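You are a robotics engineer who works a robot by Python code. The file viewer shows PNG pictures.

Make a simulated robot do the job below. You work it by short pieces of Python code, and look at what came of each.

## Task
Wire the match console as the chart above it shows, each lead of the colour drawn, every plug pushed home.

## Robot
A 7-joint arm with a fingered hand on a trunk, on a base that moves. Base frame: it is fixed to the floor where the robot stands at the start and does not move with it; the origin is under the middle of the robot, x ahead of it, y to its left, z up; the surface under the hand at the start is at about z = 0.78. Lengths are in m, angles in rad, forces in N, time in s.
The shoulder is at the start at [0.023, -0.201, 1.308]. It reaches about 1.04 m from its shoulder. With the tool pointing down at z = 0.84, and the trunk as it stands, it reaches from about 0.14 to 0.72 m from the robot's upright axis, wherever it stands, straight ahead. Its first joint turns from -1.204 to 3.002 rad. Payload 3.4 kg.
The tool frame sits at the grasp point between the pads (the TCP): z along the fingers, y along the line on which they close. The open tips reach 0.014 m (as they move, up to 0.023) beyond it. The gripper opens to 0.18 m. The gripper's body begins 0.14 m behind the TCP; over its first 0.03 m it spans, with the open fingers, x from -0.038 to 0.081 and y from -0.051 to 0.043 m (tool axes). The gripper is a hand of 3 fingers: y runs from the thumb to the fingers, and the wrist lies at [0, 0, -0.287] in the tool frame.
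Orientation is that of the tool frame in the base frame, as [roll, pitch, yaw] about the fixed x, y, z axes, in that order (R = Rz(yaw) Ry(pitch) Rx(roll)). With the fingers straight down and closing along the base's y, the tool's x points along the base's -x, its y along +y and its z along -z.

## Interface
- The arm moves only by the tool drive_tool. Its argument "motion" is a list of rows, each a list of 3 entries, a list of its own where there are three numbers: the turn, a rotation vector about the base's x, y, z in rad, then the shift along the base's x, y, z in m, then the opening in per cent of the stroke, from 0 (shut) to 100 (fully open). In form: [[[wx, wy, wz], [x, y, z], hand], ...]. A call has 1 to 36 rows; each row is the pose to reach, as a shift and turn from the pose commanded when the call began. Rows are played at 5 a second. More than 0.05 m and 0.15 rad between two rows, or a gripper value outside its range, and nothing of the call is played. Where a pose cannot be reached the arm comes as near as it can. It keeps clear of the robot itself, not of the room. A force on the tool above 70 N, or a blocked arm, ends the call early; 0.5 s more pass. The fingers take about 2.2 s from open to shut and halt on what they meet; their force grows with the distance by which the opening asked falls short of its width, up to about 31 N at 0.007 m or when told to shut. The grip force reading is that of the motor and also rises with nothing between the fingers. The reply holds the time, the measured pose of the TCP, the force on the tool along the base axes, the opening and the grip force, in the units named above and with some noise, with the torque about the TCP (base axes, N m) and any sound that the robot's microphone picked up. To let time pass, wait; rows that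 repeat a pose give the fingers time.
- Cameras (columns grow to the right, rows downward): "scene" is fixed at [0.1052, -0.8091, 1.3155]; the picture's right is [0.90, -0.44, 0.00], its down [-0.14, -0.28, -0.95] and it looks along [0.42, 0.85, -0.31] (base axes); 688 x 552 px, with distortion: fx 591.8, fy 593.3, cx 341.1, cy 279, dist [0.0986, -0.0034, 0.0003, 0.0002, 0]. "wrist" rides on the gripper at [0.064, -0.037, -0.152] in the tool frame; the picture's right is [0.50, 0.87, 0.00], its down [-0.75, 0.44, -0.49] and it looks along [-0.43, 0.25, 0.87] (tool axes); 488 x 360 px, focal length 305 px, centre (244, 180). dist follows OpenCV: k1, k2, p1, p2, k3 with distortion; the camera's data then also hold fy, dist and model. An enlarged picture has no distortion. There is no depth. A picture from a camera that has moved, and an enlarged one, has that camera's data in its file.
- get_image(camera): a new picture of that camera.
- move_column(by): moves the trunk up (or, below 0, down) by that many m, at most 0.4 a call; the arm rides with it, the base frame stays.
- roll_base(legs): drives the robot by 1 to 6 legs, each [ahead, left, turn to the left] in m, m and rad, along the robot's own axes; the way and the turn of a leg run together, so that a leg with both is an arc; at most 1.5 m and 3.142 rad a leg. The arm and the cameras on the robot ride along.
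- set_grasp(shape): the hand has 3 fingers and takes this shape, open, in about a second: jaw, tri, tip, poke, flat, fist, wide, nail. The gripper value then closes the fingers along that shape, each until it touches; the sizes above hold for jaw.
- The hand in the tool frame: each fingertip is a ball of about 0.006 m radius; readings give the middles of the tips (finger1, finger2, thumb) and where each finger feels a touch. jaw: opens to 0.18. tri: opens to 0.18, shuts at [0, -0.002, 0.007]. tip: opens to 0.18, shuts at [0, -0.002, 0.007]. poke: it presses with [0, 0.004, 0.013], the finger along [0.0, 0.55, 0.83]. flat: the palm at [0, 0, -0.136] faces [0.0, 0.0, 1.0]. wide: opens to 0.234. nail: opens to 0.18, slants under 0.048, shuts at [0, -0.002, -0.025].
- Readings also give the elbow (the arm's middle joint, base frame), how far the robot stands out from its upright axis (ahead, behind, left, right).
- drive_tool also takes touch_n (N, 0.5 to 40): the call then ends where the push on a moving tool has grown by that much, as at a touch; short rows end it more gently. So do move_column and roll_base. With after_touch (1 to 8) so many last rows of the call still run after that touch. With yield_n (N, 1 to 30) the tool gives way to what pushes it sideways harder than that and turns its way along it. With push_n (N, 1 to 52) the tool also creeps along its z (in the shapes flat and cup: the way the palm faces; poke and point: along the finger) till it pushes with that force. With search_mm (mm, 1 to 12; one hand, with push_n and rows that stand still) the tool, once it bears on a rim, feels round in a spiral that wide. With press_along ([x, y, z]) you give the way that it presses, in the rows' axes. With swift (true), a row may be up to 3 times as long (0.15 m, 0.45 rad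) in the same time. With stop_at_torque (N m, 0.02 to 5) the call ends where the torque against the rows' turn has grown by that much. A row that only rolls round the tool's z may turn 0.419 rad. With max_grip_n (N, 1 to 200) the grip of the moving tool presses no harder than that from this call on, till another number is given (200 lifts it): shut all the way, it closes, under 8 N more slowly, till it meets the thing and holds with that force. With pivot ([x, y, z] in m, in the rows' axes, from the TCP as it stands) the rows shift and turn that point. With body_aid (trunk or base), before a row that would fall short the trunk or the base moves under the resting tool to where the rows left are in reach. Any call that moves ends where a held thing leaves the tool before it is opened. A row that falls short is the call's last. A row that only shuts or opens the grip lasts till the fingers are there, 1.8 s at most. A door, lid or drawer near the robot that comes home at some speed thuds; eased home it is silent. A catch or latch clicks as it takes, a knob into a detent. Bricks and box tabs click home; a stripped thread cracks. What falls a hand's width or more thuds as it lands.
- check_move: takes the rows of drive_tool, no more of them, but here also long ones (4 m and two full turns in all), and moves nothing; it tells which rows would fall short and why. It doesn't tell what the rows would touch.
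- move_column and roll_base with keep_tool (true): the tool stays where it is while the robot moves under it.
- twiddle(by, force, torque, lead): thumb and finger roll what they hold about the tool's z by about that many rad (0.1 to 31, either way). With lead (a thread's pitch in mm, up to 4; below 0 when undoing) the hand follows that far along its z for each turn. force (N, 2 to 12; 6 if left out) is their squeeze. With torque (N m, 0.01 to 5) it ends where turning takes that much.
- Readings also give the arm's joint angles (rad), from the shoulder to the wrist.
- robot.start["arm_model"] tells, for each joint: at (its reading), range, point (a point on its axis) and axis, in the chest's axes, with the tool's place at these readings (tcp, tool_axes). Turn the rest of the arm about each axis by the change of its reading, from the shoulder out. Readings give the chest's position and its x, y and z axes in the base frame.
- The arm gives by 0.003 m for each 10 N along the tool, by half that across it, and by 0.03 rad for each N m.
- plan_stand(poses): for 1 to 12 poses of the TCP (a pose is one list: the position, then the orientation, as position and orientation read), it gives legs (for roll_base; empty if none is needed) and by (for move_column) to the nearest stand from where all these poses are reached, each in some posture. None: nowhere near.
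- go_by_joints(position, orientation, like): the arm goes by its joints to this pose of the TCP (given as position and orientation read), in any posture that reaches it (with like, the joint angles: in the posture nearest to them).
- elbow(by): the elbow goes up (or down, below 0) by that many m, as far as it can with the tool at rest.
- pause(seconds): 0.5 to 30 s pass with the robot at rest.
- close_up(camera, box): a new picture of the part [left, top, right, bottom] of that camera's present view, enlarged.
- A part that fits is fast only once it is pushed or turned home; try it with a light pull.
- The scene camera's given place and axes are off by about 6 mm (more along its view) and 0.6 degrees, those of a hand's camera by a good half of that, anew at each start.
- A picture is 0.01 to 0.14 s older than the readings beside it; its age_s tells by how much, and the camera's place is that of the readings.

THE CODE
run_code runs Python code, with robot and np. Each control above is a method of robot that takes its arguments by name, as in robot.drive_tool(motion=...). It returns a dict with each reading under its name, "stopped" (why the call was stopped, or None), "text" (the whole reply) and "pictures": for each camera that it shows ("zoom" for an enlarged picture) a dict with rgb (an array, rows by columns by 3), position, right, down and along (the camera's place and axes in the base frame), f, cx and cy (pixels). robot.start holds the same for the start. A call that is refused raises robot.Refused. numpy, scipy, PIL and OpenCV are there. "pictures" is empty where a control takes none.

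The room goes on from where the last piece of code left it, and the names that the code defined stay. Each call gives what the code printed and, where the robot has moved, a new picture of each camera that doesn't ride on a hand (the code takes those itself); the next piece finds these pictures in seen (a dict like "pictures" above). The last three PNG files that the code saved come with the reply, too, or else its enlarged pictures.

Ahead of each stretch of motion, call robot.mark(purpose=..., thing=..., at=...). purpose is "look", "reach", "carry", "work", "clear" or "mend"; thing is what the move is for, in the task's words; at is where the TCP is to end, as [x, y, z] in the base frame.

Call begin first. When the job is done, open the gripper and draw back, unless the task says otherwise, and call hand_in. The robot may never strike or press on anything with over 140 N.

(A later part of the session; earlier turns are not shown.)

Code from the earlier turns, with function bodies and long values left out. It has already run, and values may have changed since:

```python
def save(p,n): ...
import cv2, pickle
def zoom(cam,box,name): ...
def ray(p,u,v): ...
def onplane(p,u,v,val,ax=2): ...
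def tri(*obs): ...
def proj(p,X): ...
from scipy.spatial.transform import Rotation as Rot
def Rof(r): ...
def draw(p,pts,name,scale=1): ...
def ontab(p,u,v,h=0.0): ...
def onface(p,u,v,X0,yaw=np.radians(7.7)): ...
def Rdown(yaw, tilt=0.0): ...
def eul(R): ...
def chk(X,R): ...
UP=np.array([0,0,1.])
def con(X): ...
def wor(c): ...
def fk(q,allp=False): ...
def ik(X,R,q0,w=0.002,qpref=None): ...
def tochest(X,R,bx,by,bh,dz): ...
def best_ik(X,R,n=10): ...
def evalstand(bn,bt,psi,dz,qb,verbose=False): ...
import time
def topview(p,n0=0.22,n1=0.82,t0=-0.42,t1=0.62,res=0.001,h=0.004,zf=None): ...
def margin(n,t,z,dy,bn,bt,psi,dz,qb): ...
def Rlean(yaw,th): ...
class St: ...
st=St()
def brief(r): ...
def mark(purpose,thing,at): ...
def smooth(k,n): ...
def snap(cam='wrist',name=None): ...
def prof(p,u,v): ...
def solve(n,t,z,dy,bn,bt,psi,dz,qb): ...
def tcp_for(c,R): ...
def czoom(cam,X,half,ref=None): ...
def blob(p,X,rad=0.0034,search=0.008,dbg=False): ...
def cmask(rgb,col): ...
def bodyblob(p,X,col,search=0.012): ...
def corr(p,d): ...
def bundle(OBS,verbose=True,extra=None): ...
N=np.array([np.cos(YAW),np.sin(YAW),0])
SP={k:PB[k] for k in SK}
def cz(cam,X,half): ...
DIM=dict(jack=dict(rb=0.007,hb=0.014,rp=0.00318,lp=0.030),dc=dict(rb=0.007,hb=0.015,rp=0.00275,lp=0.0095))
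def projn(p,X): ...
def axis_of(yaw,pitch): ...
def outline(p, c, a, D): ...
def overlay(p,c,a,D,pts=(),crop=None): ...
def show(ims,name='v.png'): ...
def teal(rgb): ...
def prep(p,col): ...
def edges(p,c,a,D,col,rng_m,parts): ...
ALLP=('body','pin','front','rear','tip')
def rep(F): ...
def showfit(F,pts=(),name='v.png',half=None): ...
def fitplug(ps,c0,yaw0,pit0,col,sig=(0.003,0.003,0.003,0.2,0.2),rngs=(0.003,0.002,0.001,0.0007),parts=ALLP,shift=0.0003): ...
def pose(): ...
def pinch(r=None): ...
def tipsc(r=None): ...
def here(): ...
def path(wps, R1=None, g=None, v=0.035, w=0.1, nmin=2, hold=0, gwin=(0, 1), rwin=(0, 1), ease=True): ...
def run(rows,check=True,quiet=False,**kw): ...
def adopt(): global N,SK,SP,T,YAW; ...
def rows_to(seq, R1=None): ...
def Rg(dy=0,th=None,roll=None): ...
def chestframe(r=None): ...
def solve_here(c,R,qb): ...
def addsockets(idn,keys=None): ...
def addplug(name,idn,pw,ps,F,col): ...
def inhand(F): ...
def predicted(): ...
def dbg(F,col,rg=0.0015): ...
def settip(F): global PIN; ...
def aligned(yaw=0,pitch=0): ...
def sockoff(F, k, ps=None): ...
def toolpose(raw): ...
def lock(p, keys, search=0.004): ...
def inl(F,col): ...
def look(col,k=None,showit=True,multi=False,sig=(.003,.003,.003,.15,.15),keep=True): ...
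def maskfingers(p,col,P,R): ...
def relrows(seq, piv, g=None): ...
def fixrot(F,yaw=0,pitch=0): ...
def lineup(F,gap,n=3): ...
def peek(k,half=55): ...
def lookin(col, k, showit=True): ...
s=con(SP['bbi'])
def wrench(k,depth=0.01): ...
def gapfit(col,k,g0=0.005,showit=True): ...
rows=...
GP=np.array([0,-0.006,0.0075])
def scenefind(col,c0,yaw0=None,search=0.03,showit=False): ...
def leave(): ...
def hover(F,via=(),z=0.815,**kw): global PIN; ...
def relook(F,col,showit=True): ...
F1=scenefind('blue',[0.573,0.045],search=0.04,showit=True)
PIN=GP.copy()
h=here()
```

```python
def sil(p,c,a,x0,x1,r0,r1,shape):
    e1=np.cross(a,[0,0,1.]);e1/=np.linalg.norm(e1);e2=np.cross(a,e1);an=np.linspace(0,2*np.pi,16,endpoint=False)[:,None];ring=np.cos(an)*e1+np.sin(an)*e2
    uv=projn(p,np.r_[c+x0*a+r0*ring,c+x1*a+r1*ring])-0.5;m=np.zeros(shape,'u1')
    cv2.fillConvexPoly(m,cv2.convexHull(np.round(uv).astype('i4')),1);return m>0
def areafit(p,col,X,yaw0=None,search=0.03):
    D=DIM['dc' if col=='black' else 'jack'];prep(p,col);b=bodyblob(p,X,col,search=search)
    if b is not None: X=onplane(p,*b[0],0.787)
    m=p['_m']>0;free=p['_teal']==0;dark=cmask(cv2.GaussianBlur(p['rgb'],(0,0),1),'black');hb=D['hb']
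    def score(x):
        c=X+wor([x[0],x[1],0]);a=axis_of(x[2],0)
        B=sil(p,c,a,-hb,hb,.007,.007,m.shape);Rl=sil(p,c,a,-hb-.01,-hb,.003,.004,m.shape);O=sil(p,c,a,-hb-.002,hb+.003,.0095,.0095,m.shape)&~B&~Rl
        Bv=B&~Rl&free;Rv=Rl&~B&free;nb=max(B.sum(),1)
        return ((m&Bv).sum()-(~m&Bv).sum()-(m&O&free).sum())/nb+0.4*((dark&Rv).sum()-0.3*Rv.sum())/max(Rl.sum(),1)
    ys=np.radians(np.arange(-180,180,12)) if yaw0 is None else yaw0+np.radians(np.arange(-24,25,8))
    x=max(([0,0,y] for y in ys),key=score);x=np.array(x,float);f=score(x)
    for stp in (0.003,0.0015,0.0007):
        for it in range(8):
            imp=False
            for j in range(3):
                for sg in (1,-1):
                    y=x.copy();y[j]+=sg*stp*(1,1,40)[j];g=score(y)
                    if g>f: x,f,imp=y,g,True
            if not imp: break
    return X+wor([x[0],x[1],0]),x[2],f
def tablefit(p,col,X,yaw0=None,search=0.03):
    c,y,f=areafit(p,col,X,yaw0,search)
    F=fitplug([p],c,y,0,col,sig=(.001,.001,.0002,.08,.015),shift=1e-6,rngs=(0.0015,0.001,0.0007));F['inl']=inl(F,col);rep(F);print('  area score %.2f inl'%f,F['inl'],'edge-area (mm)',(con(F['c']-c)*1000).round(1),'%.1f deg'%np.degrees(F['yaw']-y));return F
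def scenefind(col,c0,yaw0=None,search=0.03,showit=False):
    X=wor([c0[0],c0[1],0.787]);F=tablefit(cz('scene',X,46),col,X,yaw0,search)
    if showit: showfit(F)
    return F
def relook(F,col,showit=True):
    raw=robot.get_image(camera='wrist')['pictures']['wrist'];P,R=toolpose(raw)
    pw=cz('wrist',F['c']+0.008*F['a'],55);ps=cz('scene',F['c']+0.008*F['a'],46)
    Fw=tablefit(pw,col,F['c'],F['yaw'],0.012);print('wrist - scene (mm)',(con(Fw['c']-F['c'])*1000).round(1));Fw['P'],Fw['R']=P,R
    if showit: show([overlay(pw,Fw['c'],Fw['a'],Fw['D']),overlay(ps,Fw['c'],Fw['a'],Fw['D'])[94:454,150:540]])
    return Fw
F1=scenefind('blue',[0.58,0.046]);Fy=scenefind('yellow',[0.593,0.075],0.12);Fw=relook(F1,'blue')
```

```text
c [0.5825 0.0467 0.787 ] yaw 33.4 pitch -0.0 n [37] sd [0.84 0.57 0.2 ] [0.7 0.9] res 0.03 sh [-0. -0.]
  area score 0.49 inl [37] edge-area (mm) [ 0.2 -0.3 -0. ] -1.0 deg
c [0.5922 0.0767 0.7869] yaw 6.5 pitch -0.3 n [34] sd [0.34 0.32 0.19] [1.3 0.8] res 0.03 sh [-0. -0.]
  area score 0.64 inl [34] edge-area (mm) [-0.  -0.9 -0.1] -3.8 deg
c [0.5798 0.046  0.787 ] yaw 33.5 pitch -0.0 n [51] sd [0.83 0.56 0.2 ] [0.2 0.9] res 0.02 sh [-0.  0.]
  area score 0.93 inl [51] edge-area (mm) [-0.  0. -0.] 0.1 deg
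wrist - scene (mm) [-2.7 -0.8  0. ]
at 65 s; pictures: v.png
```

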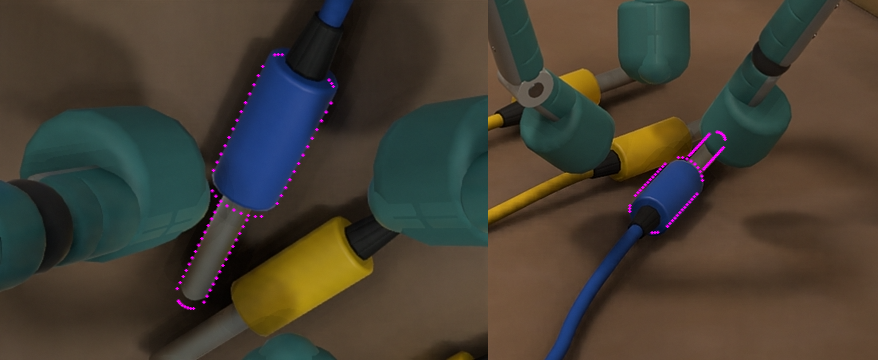

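```python
def grab(Fw,g0=18,yoff=-0.006,back=0.003,grip=15,press=0.003,th=None,zs=None):
    P,R=Fw['P'].copy(),Fw['R'];P[2]=(P[2]+st.r['position'][2])/2
    y=Fw['yaw'];R1=Rg(y,th);gp=np.array([0,yoff,0.0075]);G=Fw['c']-back*axis_of(y,0)
    r0=0.0062+g0*0.00092;zt=0.7867+(R1@gp)[2]-(R1@np.array([0,-r0,0.0072]))[2]
    rv=Rot.from_matrix(R1@R.T).as_rotvec();G[2]=zt;sh=G-R1@gp-P;hz=-sh[2]
    n=max(int(np.ceil(np.linalg.norm(rv)/0.1)),2);rows=[]
    def row(s,z,g): return [[float(a) for a in rv*s],[float(sh[0]*s),float(sh[1]*s),float(sh[2]+z)],float(g)]
    for i in range(1,n+1): rows.append(row(i/n,hz+(0.017-hz)*i/n,st.g+(g0-st.g)*i/n))
    rows+=[row(1,0.010,g0),row(1,0.004,g0),row(1,0,g0),row(1,-press*0.6,g0),row(1,-press,g0-3),row(1,-press,g0-8),row(1,-press,4),row(1,-press,0),row(1,-press,0),row(1,-press,0)]
    run(rows,max_grip_n=grip);print(tipsc()-con(Fw['c']))
    st.ch=np.array([-back+0.001,-0.0035,0.009]);st.ah=R1.T@axis_of(y,0)
mark('reach','blue lead, second plug',Fw['c'])
grab(Fw,g0=14.5,yoff=-0.0045,back=0.004)
F=look('blue')
```

```text
t 68.2 stop: None | pinch [0.577  0.0429 0.7871] F [0.2 0.9 7.3] w 0.0199 ff 14.3 q [ 0.65  0.76 -0.96  1.95  0.96 -1.48 -1.18]
   > mean force: [-0.27, 0.04, 5.68]
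   > touch: [[0.005, 0.0024, 0.0048], [-0.0048, 0.001, 0.0086], [0.0, -0.0128, 0.0067]]
[[-0.0132  0.0023  0.0024]
 [-0.0047  0.008   0.0055]
 [ 0.0015 -0.0124 -0.0001]]
c [0.5784 0.0456 0.7875] yaw 34.5 pitch -1.0 n [45, 15] sd [0.91 1.28 1.06] [0.3 0.6] res 0.03 sh [0.5 0.4 0.1 0.1]
inl [45, 17] in hand [-2.8 -5.1  8.9] [-0.981  0.011  0.195] lean 11.3
at 68 s; pictures: scene, v.png
```

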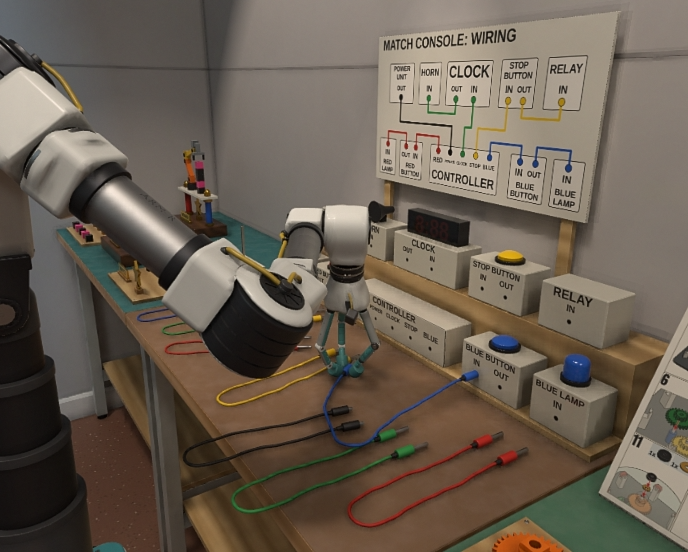

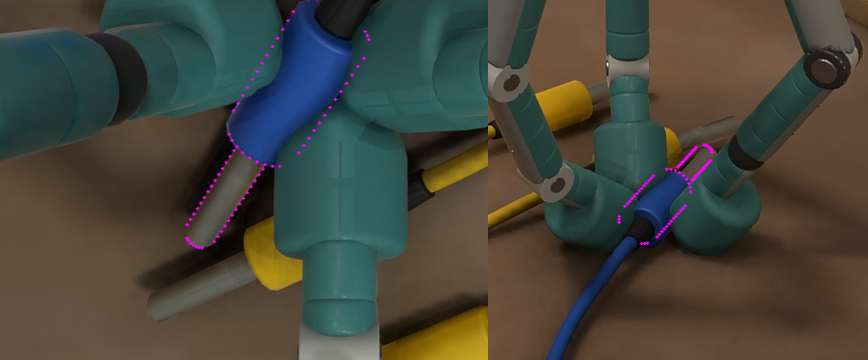

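```python
def carry(col,k,via,gap=0.008,dz=0.003,v=0.03,rwin=(0.1,0.85),**kw):
    global PIN
    D=DIM['dc' if col=='black' else 'jack'];PIN=st.ch+st.ah*(D['hb']+D['lp']);s=con(SP[k])+[0,0,dz];h=here()
    wps=[h+[0,0,0.02]]+list(via)+[s+[-gap-0.02,0,0.006],s+[-gap,0,0]]
    run(path(wps,aligned(),v=v,rwin=rwin),**kw)
k='cblue'
mark('carry','blue lead plug to CONTROLLER BLUE',SP[k]-0.053*N)
carry('blue',k,[[0.655,0.02,0.83]])
F=look('blue',k)
```

```text
t 70.6 stop: None | pinch [ 0.7248 -0.0179  0.8184] F [-0.1 -0.3 -0.8] w 0.0196 ff 10.3 q [ 0.74  0.68 -0.87  1.72  0.88 -1.53 -0.77]
   > touch: [-, -, [0.0003, -0.0122, 0.0069]]
lock [ 0.1 -1.1] [-0.1 -0. ]
c [ 0.6805 -0.0175  0.8159] yaw -1.1 pitch 3.8 n [43, 11] sd [0.39 0.25 0.6 ] [0.3 0.8] res 0.03 sh [ 0. -0.  0. -0.]
inl [42, 13] in hand [-2.9 -4.2 10.4] [-0.992  0.001  0.126] lean 7.2
socket - tip (mm) [ 7.1  1.  -1.3]
at 71 s; pictures: scene, v.png
```

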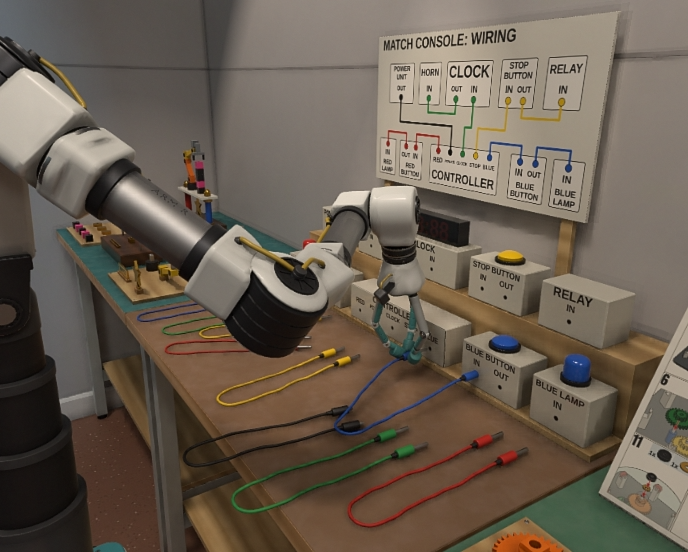

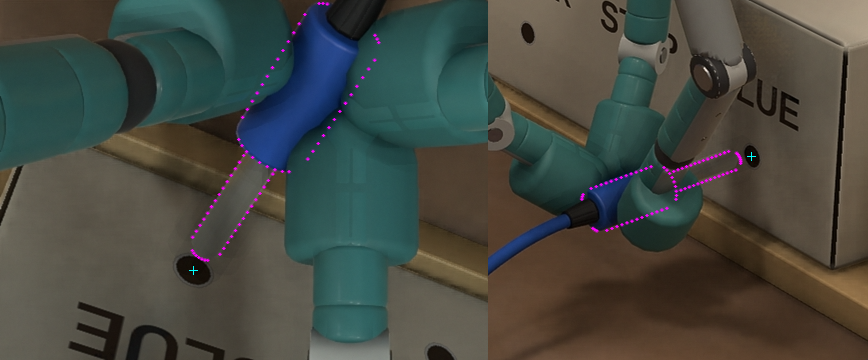

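```python
mark('work','plug into CONTROLLER BLUE',SP[k]-0.034*N)
run(lineup(F,0.0025,2),check=False)
F=look('blue',k)
def enter(F,depth=0.009,lean=10,more=0.005):
    d=F['d'];assert abs(d[1])<0.0012 and abs(d[2])<0.0012,d
    piv=F['c']-F['P']+[0,0,0.002];x1=d[0]+depth;n=int(np.ceil(x1/0.003))
    seq=[([x1*i/n,d[1],d[2]],[0,0,0]) for i in range(1,n+1)]
    seq+=[([x1+more*s,d[1],d[2]],[0,-np.radians(lean)*s,0]) for s in (1/3,2/3,1)]
    return run(relrows(seq,piv),check=False,touch_n=7)
enter(F);wrench(k,0.006)
F=gapfit('blue',k)
```

```text
t 71.5 stop: None | pinch [ 0.7288 -0.0175  0.8161] F [-0.4  0.   0.7] w 0.0196 ff 10.7 q [ 0.8   0.64 -0.88  1.64  0.95 -1.58 -0.83]
   > touch: [-, -, [-0.0003, -0.0118, 0.0063]]
lock [1.2 1.8] [ 0.2 -0. ]
c [ 0.6831 -0.0185  0.8191] yaw 0.1 pitch 0.2 n [46, 23] sd [0.25 0.22 0.32] [0.3 0.4] res 0.03 sh [0. 0. 0. 0.]
inl [46, 23] in hand [-2.1 -4.4  9.3] [-0.993  0.002  0.121] lean 6.9
socket - tip (mm) [ 4.4  1.1 -1.7]
Traceback (most recent call last):
  File "code59", line 10, in <module>
    enter(F);wrench(k,0.006)
    ~~~~~^^^
  File "code59", line 5, in enter
    d=F['d'];assert abs(d[1])<0.0012 and abs(d[2])<0.0012,d
                    ^^^^^^^^^^^^^^^^^^^^^^^^^^^^^^^^^^^^^
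AssertionError: [ 0.0044  0.0011 -0.0017]
at 71 s; pictures: scene, v.png
```

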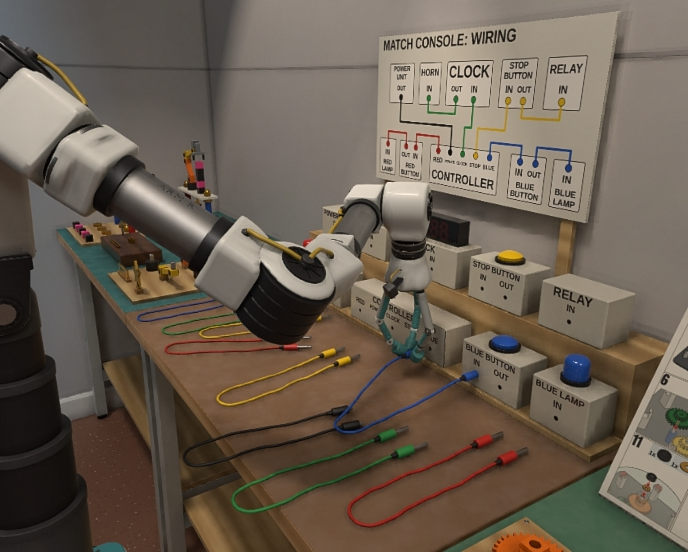

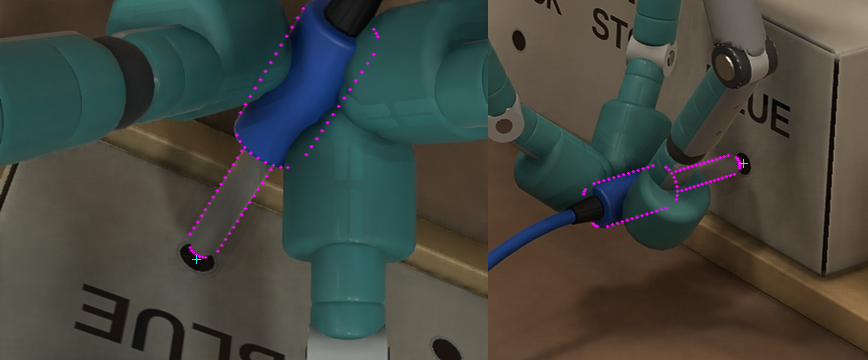

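```python
def enter(F,depth=0.009,lean=10,more=0.005,touch=6):
    d=F['d'];assert abs(d[1])<0.003 and abs(d[2])<0.003,d
    piv=F['c']-F['P']+[0,0,0.002];x0=max(d[0]-0.003,0);x1=d[0]+depth;n=int(np.ceil((x1-x0)/0.003))
    seq=[([x0,d[1],d[2]],[0,0,0])]+[([x0+(x1-x0)*i/n,d[1],d[2]],[0,0,0]) for i in range(1,n+1)]
    if lean: seq+=[([x1+more*s,d[1],d[2]],[0,-np.radians(lean)*s,0]) for s in (1/3,2/3,1)]
    return run(relrows(seq,piv),check=False,touch_n=touch)
enter(F);wrench(k,0.006)
F=gapfit('blue',k)
```

```text
t 74.0 stop: stopped in row 8: the force on the tool changed by as much as was asked; the commanded pose now lies on the row's line, as far along as the tool got | pinch [ 0.7444 -0.0168  0.8208] F [-2.6 -0.1  0.3] w 0.0195 ff 14.8 q [ 0.72  0.68 -0.87  1.72  0.81 -1.43 -0.79]
   > touch: [-, -, [0.0001, -0.0118, 0.0073]]
   > stopped in row 8: the force on the tool changed by as much as was asked; the commanded pose now lies on the row's line, as far along as the tool got
F [-2.6 -0.1  0.3] M at socket [-0.02   0.066 -0.016]
gap 20.0 mm +-1.4 [6, 1]
at 74 s; pictures: scene, v.png
```

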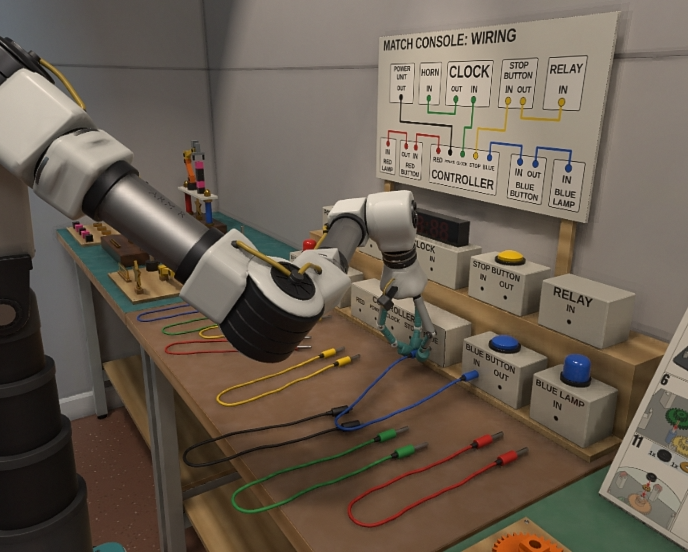

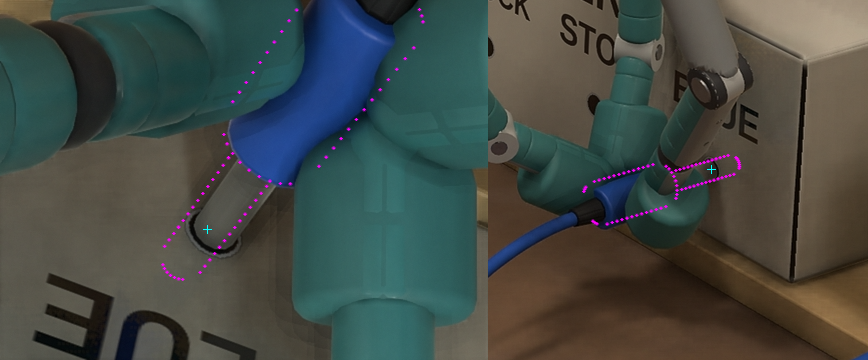

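```python
PP=np.array([0,-0.002,0.0075])
def rebehind(k,gap,col='blue',th=20):
    global PIN
    D=DIM['dc' if col=='black' else 'jack'];PIN=PP.copy()
    P,R=toolpose(robot.get_image(camera='wrist')['pictures']['wrist']);P=(P+np.array(st.r['position']))/2
    R1=Rg(0,np.radians(th),0);rv=Rot.from_matrix(R1@R.T).as_rotvec();c0=P+R@PIN;c1=SP[k]-N*(gap+2*D['hb']+0.016);rows=[]
    for sr,sp,sz,g in ((0.4,0,0,9),(0.8,0.03,0,15),(1,0.25,0.3,15),(1,0.6,0.7,15),(1,0.9,1,15),(1,1,1,15)):
        Rk=Rot.from_rotvec(rv*sr).as_matrix()@R;d=con(c1-c0)*[sp,sz,sz]
        rows.append([[float(a) for a in rv*sr],[float(a) for a in c0+wor(d)-Rk@PIN-P],g])
    run(rows,check=False)
def seat_look(col,k,g0,showit=True):
    D=DIM['dc' if col=='black' else 'jack'];raw=robot.get_image(camera='wrist')['pictures']['wrist'];P,R=toolpose(raw)
    c=SP[k]-N*(D['hb']+g0);pw=cz('wrist',c+0.005*N,50);ps=cz('scene',c+0.005*N,46);pw0=pw['position'].copy();best=None
    for q in (pw,ps): maskfingers(q,col,P,R)
    for dg,dt in ((0,0),(0.003,0),(-0.003,0),(0,0.002),(0,-0.002)):
        F=fitplug([pw,ps],c+wor([dg,dt,0]),0,0,col,sig=(.004,.001,.001,.04,.04),shift=np.array([.001,.001,.0002,.0002]),rngs=(0.002,0.0015,0.001,0.0007),parts=('body','front','rear'))
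        F['inl']=[len(edges(p,F['c'],F['a'],D,col,0.0005,('body','front','rear'))) for p in F['ps']]
        if best is None or sum(F['inl'])>sum(best['inl']): best=F
    F=best;rep(F);F['P'],F['R']=P+F['ps'][0]['position']-pw0,R;F['gap']=(SP[k]-F['c'])@N-D['hb']
    F['off']=con(F['c']-F['a']*(D['hb']+0.004)-(F['P']+R@PP));print('gap %.1f'%(F['gap']*1000),F['inl'],'sleeve - tips (mm)',(F['off']*1000).round(1))
    if showit: showfit(F,[SP[k]])
    return F
rebehind(k,0.019)
F=seat_look('blue',k,0.019)
```

```text
t 75.9 stop: None | pinch [ 0.6693 -0.0168  0.8171] F [-0.9  0.3 -0.3] w 0.0254 ff 0.0 q [ 0.66  0.72 -0.92  1.86  0.65 -1.48 -0.68]
c [ 0.699  -0.0175  0.8166] yaw 0.8 pitch 0.9 n [33, 20] sd [0.66 0.65 0.48] [0.4 0.8] res 0.03 sh [ 0.  -0.7  0.  -0.1]
gap 18.5 [33, 20] sleeve - tips (mm) [11.9 -0.4 -1.4]
at 76 s; pictures: scene, v.png
```

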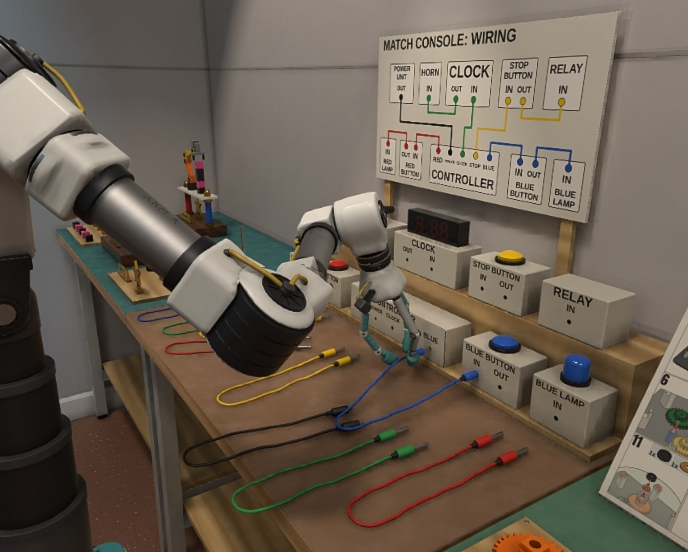

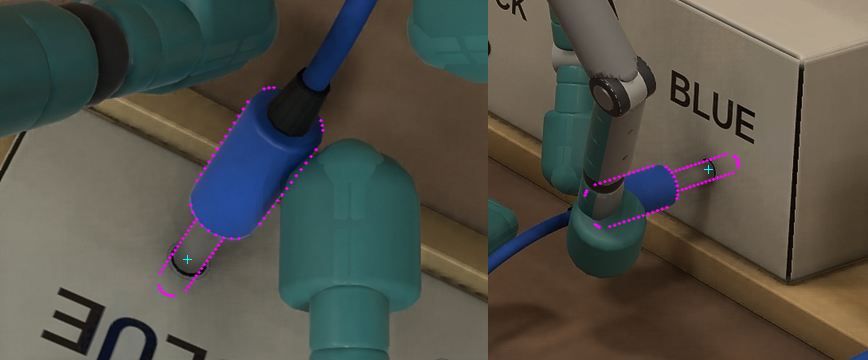

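```python
def push(F,k,over=0.0115,L=(0.0025,0.0035),V=(0.002,0.0033),grip=20):
    o=F['off'];x0=o[0];gap=F['gap']+0.0007;z0=[0,o[1],o[2]];Z3=[0,0,0];seq=[(z0,Z3,9),(np.add(z0,[0.002,0,0]),Z3,5)]
    seq+=[(np.add(z0,[x0*s,0,0]),Z3,g) for s,g in ((0.5,5),(0.8,5),(1,0),(1.1,0))]
    x1=x0+0.0015+gap;n=max(int(np.ceil((x1+0.004-x0*1.1)/0.004)),2)
    # the plug's droop goes as it enters
    e=con(SP[k])-con(F['c']-F['a']*(F['D']['hb']+0.004));e[0]=0
    for i in range(1,n+1):
        s=i/n;f=min(1,i/2);seq.append((np.add(z0,[x0*1.1+(x1+0.004-x0*1.1)*s,L[0]*f,V[0]*f])+e*f*0.5,Z3,0))
    end=np.add(z0,[x1+over-0.0015,L[1],V[1]])+e*0.5
    seq+=[((seq[-1][0]+end)/2,Z3,0)]+[(end,Z3,0)]*3
    r=run(relrows(seq,np.zeros(3)),check=False,touch_n=32,max_grip_n=grip);print(tipsc()-con(SP[k]))
    st.W=wrench(k,0.015);st.snap='snap' in r['text'];return st.snap
push(F,k)
Fg=gapfit('blue',k)
```

```text
t 79.8 stop: None | pinch [ 0.7012 -0.0155  0.8192] F [-25.2  -3.1   4.8] w 0.0095 ff 5.6 q [ 0.74  0.65 -0.93  1.72  0.68 -1.48 -0.74]
   > mean force: [-26.02, -8.15, 3.93]
   > touch: [[0.0064, 0.0019, 0.0071], [0.005, 0.0022, 0.008], [-0.0006, -0.0066, 0.0062]]
   > heard: snap
[[-0.0413  0.0067 -0.0004]
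 [-0.0372  0.0092  0.0055]
 [-0.031  -0.0045  0.0034]]
F [-26.8  -5.    3.9] M at socket [0.012 0.15  0.192]
gap -0.3 mm +-0.5 [1, 12]
at 80 s; pictures: scene, v.png
```

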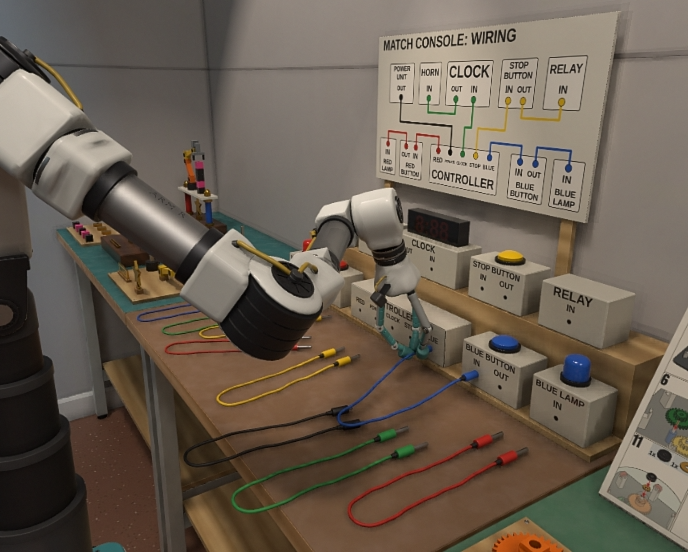

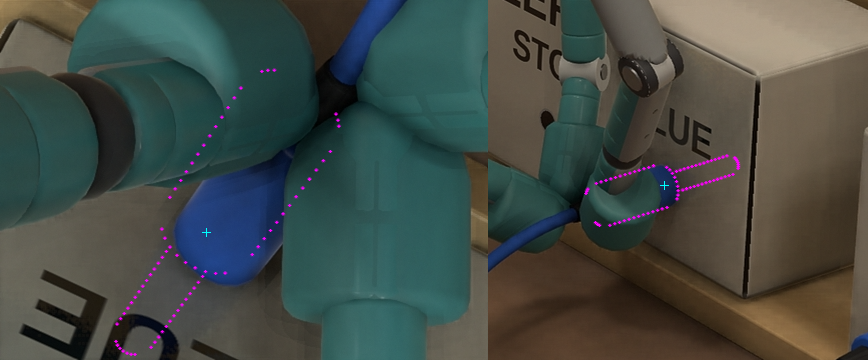

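```python
def tug(k):
    Fo=st.W[0];d=np.array([(Fo[0]-4.5)*0.00048,Fo[1]*0.0009,-0.002+max(Fo[2],0)*0.0000])
    mark('work','light pull on the plug',SP[k]-0.036*N)
    run(relrows([(d*0.45,[0,0,0],0),(d*0.85,[0,0,0],0)]+[(d,[0,0,0],0)]*2,np.zeros(3)),check=False);wrench(k,0.015)
def homecheck(col,k):
    D=DIM['dc' if col=='black' else 'jack'];ps=cz('scene',SP[k]-0.015*N,46);best=None
    for g in (0,0.003,0.006):
        F=fitplug([ps],SP[k]-N*(D['hb']+g),0,0,col,sig=(.004,.0002,.0002,.01,.01),shift=0.0001,rngs=(0.002,0.001,0.0007),parts=('body','front','rear'))
        F['inl']=len(edges(F['ps'][0],F['c'],F['a'],D,col,0.0005,('body','front','rear')))
        if best is None or F['inl']>best['inl']: best=F
    g=(SP[k]-best['c'])@N-D['hb'];print(k,'gap %.1f +- %.1f'%(g*1000,best['sd'][0]*1000),best['inl']);return best
tug(k);homecheck('blue',k)
F1=scenefind('yellow',[0.593,0.076],0.1,search=0.02)
mark('clear','blue lead plug',SP[k]-0.045*N+[0,0,0.03])
run(leave(),check=False)
mark('reach','yellow lead, first plug',F1['c']+[0,0,0.03])
PIN=GP.copy();h=here()
hover(F1,via=[h+[-0.015,0.003,0.035]])
Fw=relook(F1,'yellow');homecheck('blue',k);homecheck('blue','bbi');
```

```text
t 81.4 stop: None | pinch [ 0.6979 -0.0168  0.819 ] F [ 1.7 -0.5  0.9] w 0.0078 ff 14.8 q [ 0.71  0.68 -0.92  1.77  0.67 -1.46 -0.72]
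   > touch: [[0.0043, 0.004, 0.0068], [0.0023, 0.0038, 0.0074], [-0.0005, -0.0043, 0.0072]]
F [ 1.7 -0.5  0.9] M at socket [0.031 0.017 0.022]
cblue gap -0.4 +- 0.3 16
c [0.5921 0.0777 0.787 ] yaw 7.4 pitch -0.1 n [71] sd [0.28 0.32 0.19] [0.5 0.3] res 0.10 sh [-0. -0.]
  area score 0.76 inl [72] edge-area (mm) [ 0.1 -0.4 -0. ] -0.2 deg
t 82.8 stop: None | pinch [ 0.6903 -0.018   0.8232] F [-0.4  0.1  0.6] w 0.0332 ff 0.1 q [ 0.7   0.69 -0.92  1.8   0.67 -1.47 -0.71]
t 84.9 stop: None | pinch [0.5891 0.0778 0.8166] F [-0.6  0.2  0.7] w 0.033 ff 0.1 q [ 0.66  0.64 -0.94  1.98  0.83 -1.62 -0.65]
c [0.5916 0.0787 0.7869] yaw 6.1 pitch -1.2 n [68] sd [0.19 0.08 0.2 ] [0.2 0.5] res 0.03 sh [-0.  0.]
  area score 0.88 inl [68] edge-area (mm) [-0.8 -0.4 -0.1] -1.2 deg
wrist - scene (mm) [-0.5  1.1 -0. ]
cblue gap -0.6 +- 0.3 39
bbi gap -0.4 +- 0.3 39
at 85 s; pictures: scene, v.png
```

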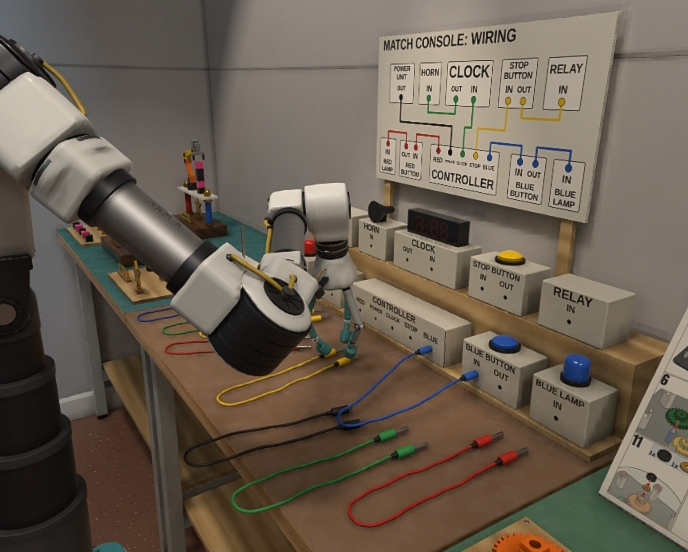

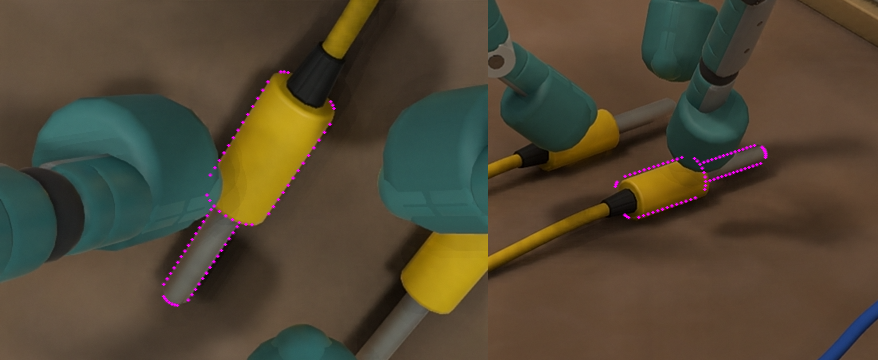

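```python
grab(Fw,g0=16,yoff=-0.005,back=0.004)
F=look('yellow',showit=False)
assert st.r['finger_force']>6 and F['inl'][0]>25
st.ah=Rot.from_rotvec([0,np.radians(-3.5),0]).apply(st.ah);print(st.ah);st.ch[2]+=0.0008
k='sti';mark('carry','yellow lead plug to STOP BUTTON IN',SP[k]-0.053*N)
carry('yellow',k,[[0.68,0.03,0.90],[0.735,-0.045,0.945]])
F=look('yellow',k)
```

```text
t 88.0 stop: None | pinch [0.5882 0.078  0.7864] F [-0.8  1.   4.9] w 0.0216 ff 15.0 q [ 0.63  0.63 -0.97  1.94  0.78 -1.56 -0.65]
   > mean force: [-0.52, -0.16, 4.6]
   > touch: [[0.0063, 0.002, 0.0037], [-0.0014, 0.0019, 0.0067], [-0.0001, -0.0126, 0.0071]]
[[-0.0124  0.0095  0.0023]
 [-0.0025  0.0106  0.0052]
 [-0.0031 -0.0108  0.0001]]
c [0.5931 0.0792 0.789 ] yaw 5.8 pitch -3.4 n [28, 16] sd [0.81 1.   0.78] [0.4 0.5] res 0.08 sh [-0.2  0.  -0.   0. ]
inl [11, 16] in hand [-5.  -3.5  8. ] [-0.972 -0.015  0.232] lean 13.4
Traceback (most recent call last):
  File "code64", line 3, in <module>
    assert st.r['finger_force']>6 and F['inl'][0]>25
           ^^^^^^^^^^^^^^^^^^^^^^^^^^^^^^^^^^^^^^^^^
AssertionError
at 88 s; pictures: scene, 335_zoom.png, 336_zoom.png
```

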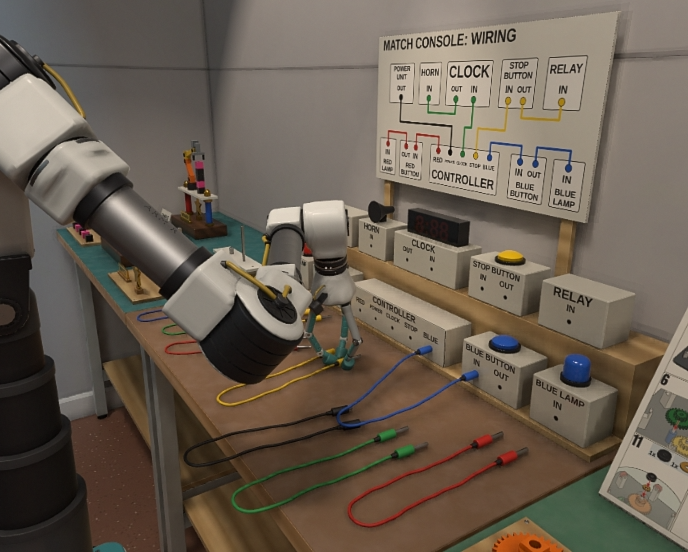

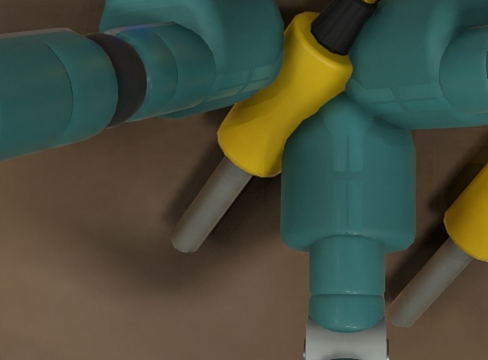

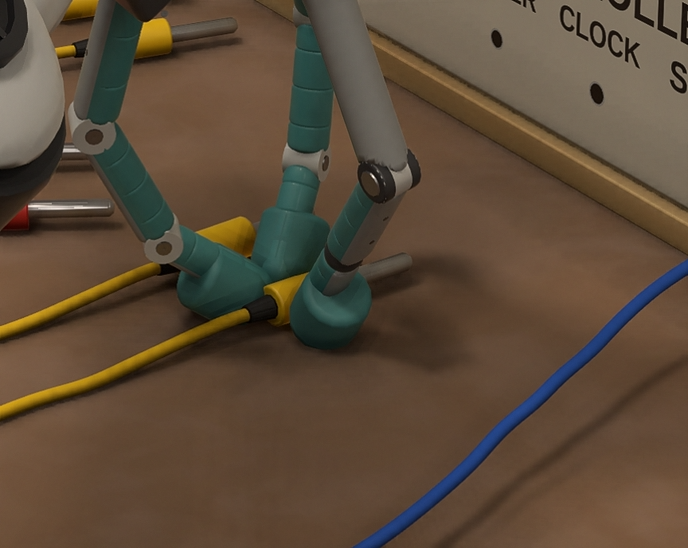

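```python
def look(col,k=None,showit=True,sig=(.003,.003,.003,.15,.15),keep=True,good=36):
    raw=robot.get_image(camera='wrist')['pictures']['wrist'];P,R=toolpose(raw)
    c=P+R@st.ch;a=R@st.ah;ac=con(a);y,p=np.arctan2(ac[1],ac[0]),np.arcsin(ac[2])
    pw=cz('wrist',c+0.024*a,55);ps=cz('scene',c+0.02*a,46);pw0=pw['position'].copy()
    for q in (pw,ps): maskfingers(q,col,P,R)
    lw=ls=None
    if k: lw,ls=lock(pw,[k]),lock(ps,[k]);print('lock',None if lw is None else lw.round(1),None if ls is None else ls.round(1))
    c=c+pw['position']-pw0;l=np.cross(UP,a)
    shift=np.array([0.0001 if lw is not None else 0.0008]*2+[0.0001 if ls is not None else 0.0003]*2)
    best=None
    for dn,dt,dy in [(0,0,0),(0,0,-.08),(0,0,.08),(.002,0,0),(-.002,0,0),(0,-.002,0),(0,.002,0),(0,-.002,-.1),(0,.002,.1),(0,0,-.18),(0,0,.18)]:
        F=fitplug([pw,ps],c+dn*a+dt*l,y+dy,p,col,sig=sig,shift=shift,rngs=(0.002,0.0015,0.001,0.0007));F['inl']=inl(F,col)
        if best is None or sum(F['inl'])>sum(best['inl']): best=F
        if best['inl'][0]>=good and best['inl'][1]>=12: break
    F=best;rep(F);dP=F['ps'][0]['position']-pw0
    if keep: st.ch=R.T@(F['c']-P-dP);st.ah=R.T@F['a']
    print('inl',F['inl'],'in hand',(st.ch*1000).round(1),st.ah.round(3),'lean %.1f'%np.degrees(np.arcsin(st.ah[2])))
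    F['P'],F['R']=P+dP,R
    if k: F['d']=con(SP[k]-F['tip']);print('socket - tip (mm)',(F['d']*1000).round(1))
    if showit: showfit(F,[SP[k]] if k else [])
    return F
st.ch=np.array([-.003,-.0045,.009]);st.ah=np.array([-.983,0,.18])
F=look('yellow')
assert F['inl'][0]>25
def droop():
    st.ah=Rot.from_rotvec([0,np.radians(-3.5),0]).apply(st.ah);st.ch[2]+=0.0008
droop();print(st.ah)
k='sti';mark('carry','yellow lead plug to STOP BUTTON IN',SP[k]-0.053*N)
carry('yellow',k,[[0.68,0.03,0.90],[0.735,-0.045,0.945]])
F=look('yellow',k)
```

```text
c [0.5923 0.0781 0.7865] yaw 3.5 pitch 1.4 n [36, 21] sd [0.85 0.98 0.75] [0.4 0.6] res 0.04 sh [ 0.3 -0.6  0.  -0.1]
inl [36, 25] in hand [-4.3 -4.9  9.9] [-0.988 -0.046  0.147] lean 8.5
[-0.9952 -0.0462  0.0865]
t 91.3 stop: None | pinch [ 0.7972 -0.0704  0.9429] F [ 0.8 -0.2 -0.7] w 0.0216 ff 10.8 q [ 1.09  0.6  -0.83  1.37  1.1  -1.76 -1.05]
   > touch: [[0.0073, 0.0015, 0.0036], [-0.0067, 0.0, 0.0075], [-0.0002, -0.0132, 0.0061]]
lock [ 0.8 -0.3] [-0.1 -0. ]
c [ 0.7527 -0.0727  0.9445] yaw -1.7 pitch -1.6 n [44, 12] sd [0.28 0.2  0.36] [0.3 0.5] res 0.09 sh [ 0. -0.  0. -0.]
inl [33, 15] in hand [-3.5 -5.7  9.4] [-0.991 -0.077  0.111] lean 6.4
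socket - tip (mm) [ 8.9  4.9 -0.9]
at 91 s; pictures: scene, v.png
```

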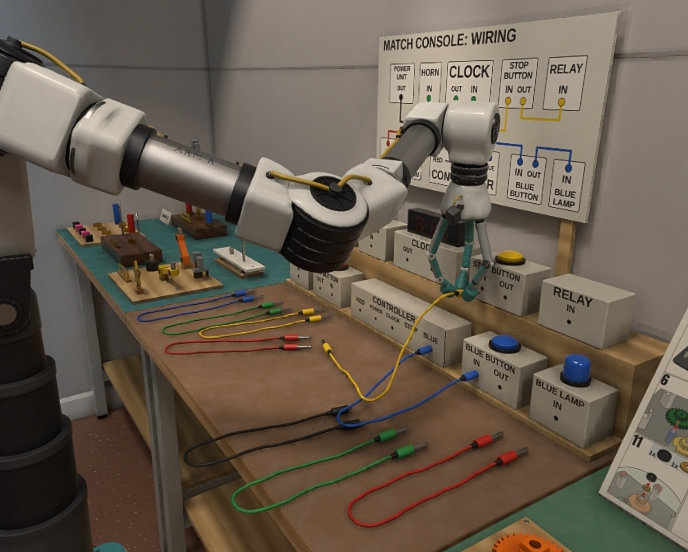

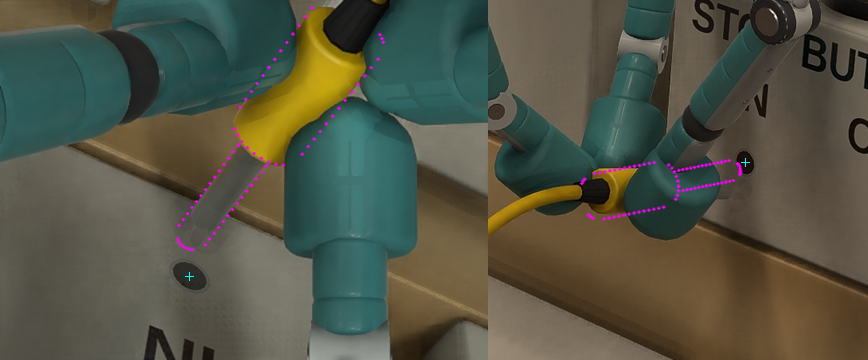

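```python
F=look('yellow',k,showit=False,good=50);dbg(F,'yellow',0.001)
```

```text
lock [ 0.8 -0.3] [-0. -0.]
c [ 0.7519 -0.0732  0.9461] yaw -1.5 pitch -2.5 n [43, 16] sd [0.27 0.19 0.32] [0.3 0.4] res 0.08 sh [ 0. -0.  0.  0.]
inl [37, 17] in hand [-2.9 -6.   7.8] [-0.989 -0.075  0.127] lean 7.3
socket - tip (mm) [ 9.7  5.2 -1.7]
at 91 s; pictures: v.png
```

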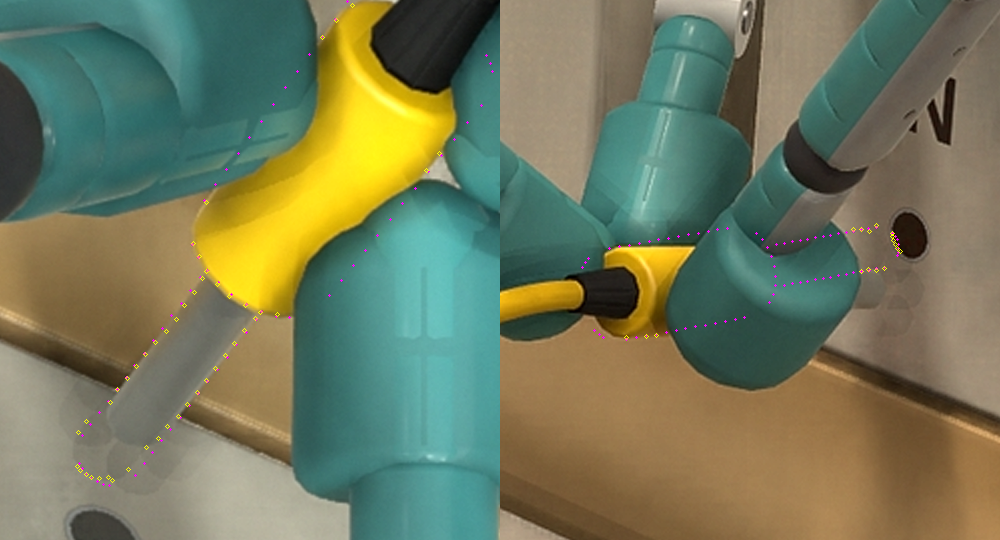

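```python
RR0,RR1,RL=0.0041,0.0028,0.010
def areascore(p,c,a,D,col):
    prep(p,col)
    if '_dark' not in p:
        sm=cv2.GaussianBlur(p['rgb'],(0,0),1);hsv=cv2.cvtColor(sm,cv2.COLOR_RGB2HSV);p['_dark']=(hsv[...,2]<58)&(hsv[...,1]<90);p['_t0']=cv2.dilate(teal(sm).astype('u1'),np.ones((3,3),'u1'))>0
    m=p['_m']>0;hb=D['hb'];sh=m.shape;free=~p['_t0']
    B=sil(p,c,a,-hb,hb,.0069,.0069,sh);Rl=sil(p,c,a,-hb-RL,-hb,RR1,RR0,sh);O=sil(p,c,a,-hb-.003,hb+.005,.011,.011,sh)&~B&~Rl
    Bv=B&~Rl&free;Rv=Rl&free;nb=max(B.sum(),1)
    if col=='black': return ((m&(Bv|Rv)).sum()-(~m&(Bv|Rv)).sum()-(m&O&free).sum())/nb
    return ((m&Bv).sum()-(~m&Bv).sum()-(m&O&free).sum()+1.5*((p['_dark']&Rv).sum()-(~p['_dark']&Rv).sum()))/nb
def areafit2(ps,c,y,pt,col,starts=((0,0),)):
    D=DIM['dc' if col=='black' else 'jack']
    def score(x):
        return sum(w*areascore(p,c+wor(x[:3]),axis_of(y+x[3],pt+x[4]),D,col) for p,w in zip(ps,(1,1.5)))
    ray_=con(c-ps[0]['position']);ray_/=np.linalg.norm(ray_);ray2=con(c-ps[-1]['position']);ray2/=np.linalg.norm(ray2)
    dirs=[np.r_[e,0,0] for e in (*np.eye(3),ray_,ray2)]+[np.array(v) for v in ([0,0,0,50,0],[0,0,0,0,50],[0,.7,0,50,0],[0,0,.7,0,50],[0,-.7,0,50,0],[0,0,-.7,0,50])];best=None
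    for dy,dp in starts:
        x=np.array([0,0,0,dy,dp],float);f=score(x)
        for stp in (0.002,0.001,0.0005,0.00025):
            for it in range(6):
                imp=False
                for d in dirs:
                    for sg in (1,-1):
                        z=x+sg*stp*d;g=score(z)
                        if g>f: x,f,imp=z,g,True;break
                if not imp: break
        if best is None or f>best[0]: best=(f,x)
    f,x=best;return c+wor(x[:3]),y+x[3],pt+x[4],f
_outline0=outline
def outline(p,c,a,D):
    out=_outline0(p,c,a,D);v=c-p['position'];v/=np.linalg.norm(v);s=np.cross(a,v);s/=np.linalg.norm(s)
    u=np.linspace(0.15,0.9,6)[:,None];ax=c-a*(D['hb']+RL*u);rad=RR0+(RR1-RR0)*u
    out['relief']=(np.r_[ax+rad*s,ax-rad*s],np.r_[np.tile(s,(6,1)),np.tile(-s,(6,1))])
    return out
def look(col,k=None,showit=True,keep=True,starts=((0,0),(0,-0.15)),usetip=True):
    raw=robot.get_image(camera='wrist')['pictures']['wrist'];P,R=toolpose(raw)
    c=P+R@st.ch;a=R@st.ah;ac=con(a);y,p=np.arctan2(ac[1],ac[0]),np.arcsin(ac[2])
    pw=cz('wrist',c+0.019*a,60);ps=cz('scene',c+0.02*a,46);pw0=pw['position'].copy()
    for q in (pw,ps): prep(q,col)
    lw=ls=None
    if k: lw,ls=lock(pw,[k]),lock(ps,[k]);print('lock',None if lw is None else lw.round(1),None if ls is None else ls.round(1))
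    c=c+pw['position']-pw0
    shift=np.array([0.0001 if lw is not None else 0.0008]*2+[0.0001 if ls is not None else 0.0003]*2)
    c,y,p,f=areafit2([pw,ps],c,y,p,col,starts);print('area',con(c).round(4),'yaw %.1f pitch %.1f score %.2f'%(np.degrees(y),np.degrees(p),f))
    F=fitplug([pw,ps],c,y,p,col,sig=(.0008,.0008,.0008,.04,.04),shift=shift,rngs=(0.0015,0.001,0.0007),parts=ALLP if usetip else ALLP[:4]);F['inl']=inl(F,col)
    rep(F);dP=F['ps'][0]['position']-pw0
    if keep: st.ch=R.T@(F['c']-P-dP);st.ah=R.T@F['a']
    print('inl',F['inl'],'in hand',(st.ch*1000).round(1),st.ah.round(3),'lean %.1f'%np.degrees(np.arcsin(st.ah[2])))
    F['P'],F['R']=P+dP,R
    if k: F['d']=con(SP[k]-F['tip']);print('socket - tip (mm)',(F['d']*1000).round(1))
    if showit: showfit(F,[SP[k]] if k else [])
    return F
def showfit(F,pts=(),name='v.png'):
    ims=[]
    for p in F['ps']:
        s=1.25 if p['cam']=='wrist' else 2.0
        im=cv2.resize(p['rgb'],None,fx=s,fy=s,interpolation=cv2.INTER_CUBIC);im=(255*np.clip(im/255.*1.25,0,1)**0.85).astype('u1')
        for k,(P,d) in outline(p,F['c'],F['a'],F['D']).items():
            for u,v in (projn(p,P)*s-0.5)[::1 if k in('tip','front','rear') else 2]:
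                if abs(u)<5000 and abs(v)<5000: cv2.circle(im,(int(round(u)),int(round(v))),1,(255,0,255),-1)
        for X in pts:
            u,v=projn(p,X)*s-0.5
            if abs(u)<5000 and abs(v)<5000: cv2.drawMarker(im,(int(round(u)),int(round(v))),(0,255,255),cv2.MARKER_CROSS,7,1)
        hw=190 if p['cam']=='wrist' else 240;u,v=(projn(p,F['c']+F['a']*0.014)*s).astype(int);u=int(np.clip(u,hw,im.shape[1]-hw));v=int(np.clip(v,220,im.shape[0]-220));ims.append(im[v-220:v+220,u-hw:u+hw])
    show(ims,name)
t0=time.time();F=look('yellow',k);print(time.time()-t0,st.r['fingertips'])
```

```text
lock [ 0.9 -0.3] [-0.1 -0. ]
area [ 0.7539 -0.0724  0.9439] yaw 2.1 pitch -11.1 score 0.88
c [ 0.7538 -0.0728  0.9444] yaw 1.8 pitch -11.5 n [49, 17] sd [0.22 0.16 0.21] [0.2 0.2] res 0.07 sh [0.1 0.  0.1 0. ]
inl [49, 17] in hand [-4.6 -5.8  9.7] [-0.958 -0.033  0.284] lean 16.5
socket - tip (mm) [8.7 2.3 6.8]
8.279696702957153 [[0.0068, 0.0052, 0.005], [-0.0053, 0.0036, 0.0037], [0.0005, -0.016, 0.0057]]
at 91 s; pictures: v.png
```

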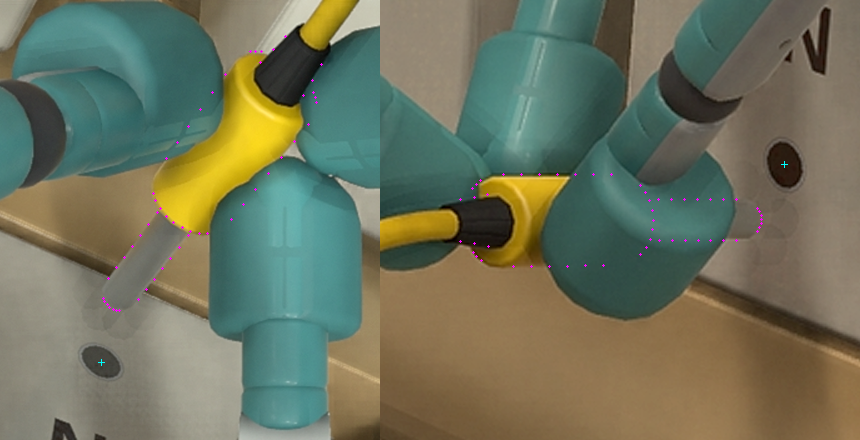

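```python
mark('work','plug into STOP BUTTON IN',SP[k]-0.034*N)
run(lineup(F,0.006,4),check=False)
F=look('yellow',k,starts=((0,0),))
```

```text
t 92.5 stop: None | pinch [ 0.7999 -0.0691  0.9482] F [ 0.3 -0.8 -0.6] w 0.0215 ff 10.6 q [ 0.95  0.69 -0.79  1.61  0.99 -1.61 -0.94]
   > touch: [[0.0075, 0.0015, 0.0033], [-0.0064, 0.0006, 0.0081], [-0.0005, -0.0136, 0.0067]]
lock [-0.2  1.2] [-0.1 -0. ]
area [ 0.756  -0.0693  0.9412] yaw -0.8 pitch -1.8 score 0.88
c [ 0.7563 -0.0694  0.9412] yaw -0.1 pitch -1.8 n [44, 18] sd [0.25 0.18 0.19] [0.2 0.3] res 0.06 sh [ 0.1 -0.   0.1 -0. ]
inl [45, 18] in hand [-5.  -5.7 10.4] [-0.951 -0.035  0.308] lean 17.9
socket - tip (mm) [5.3 0.2 2.5]
at 93 s; pictures: scene, v.png
```

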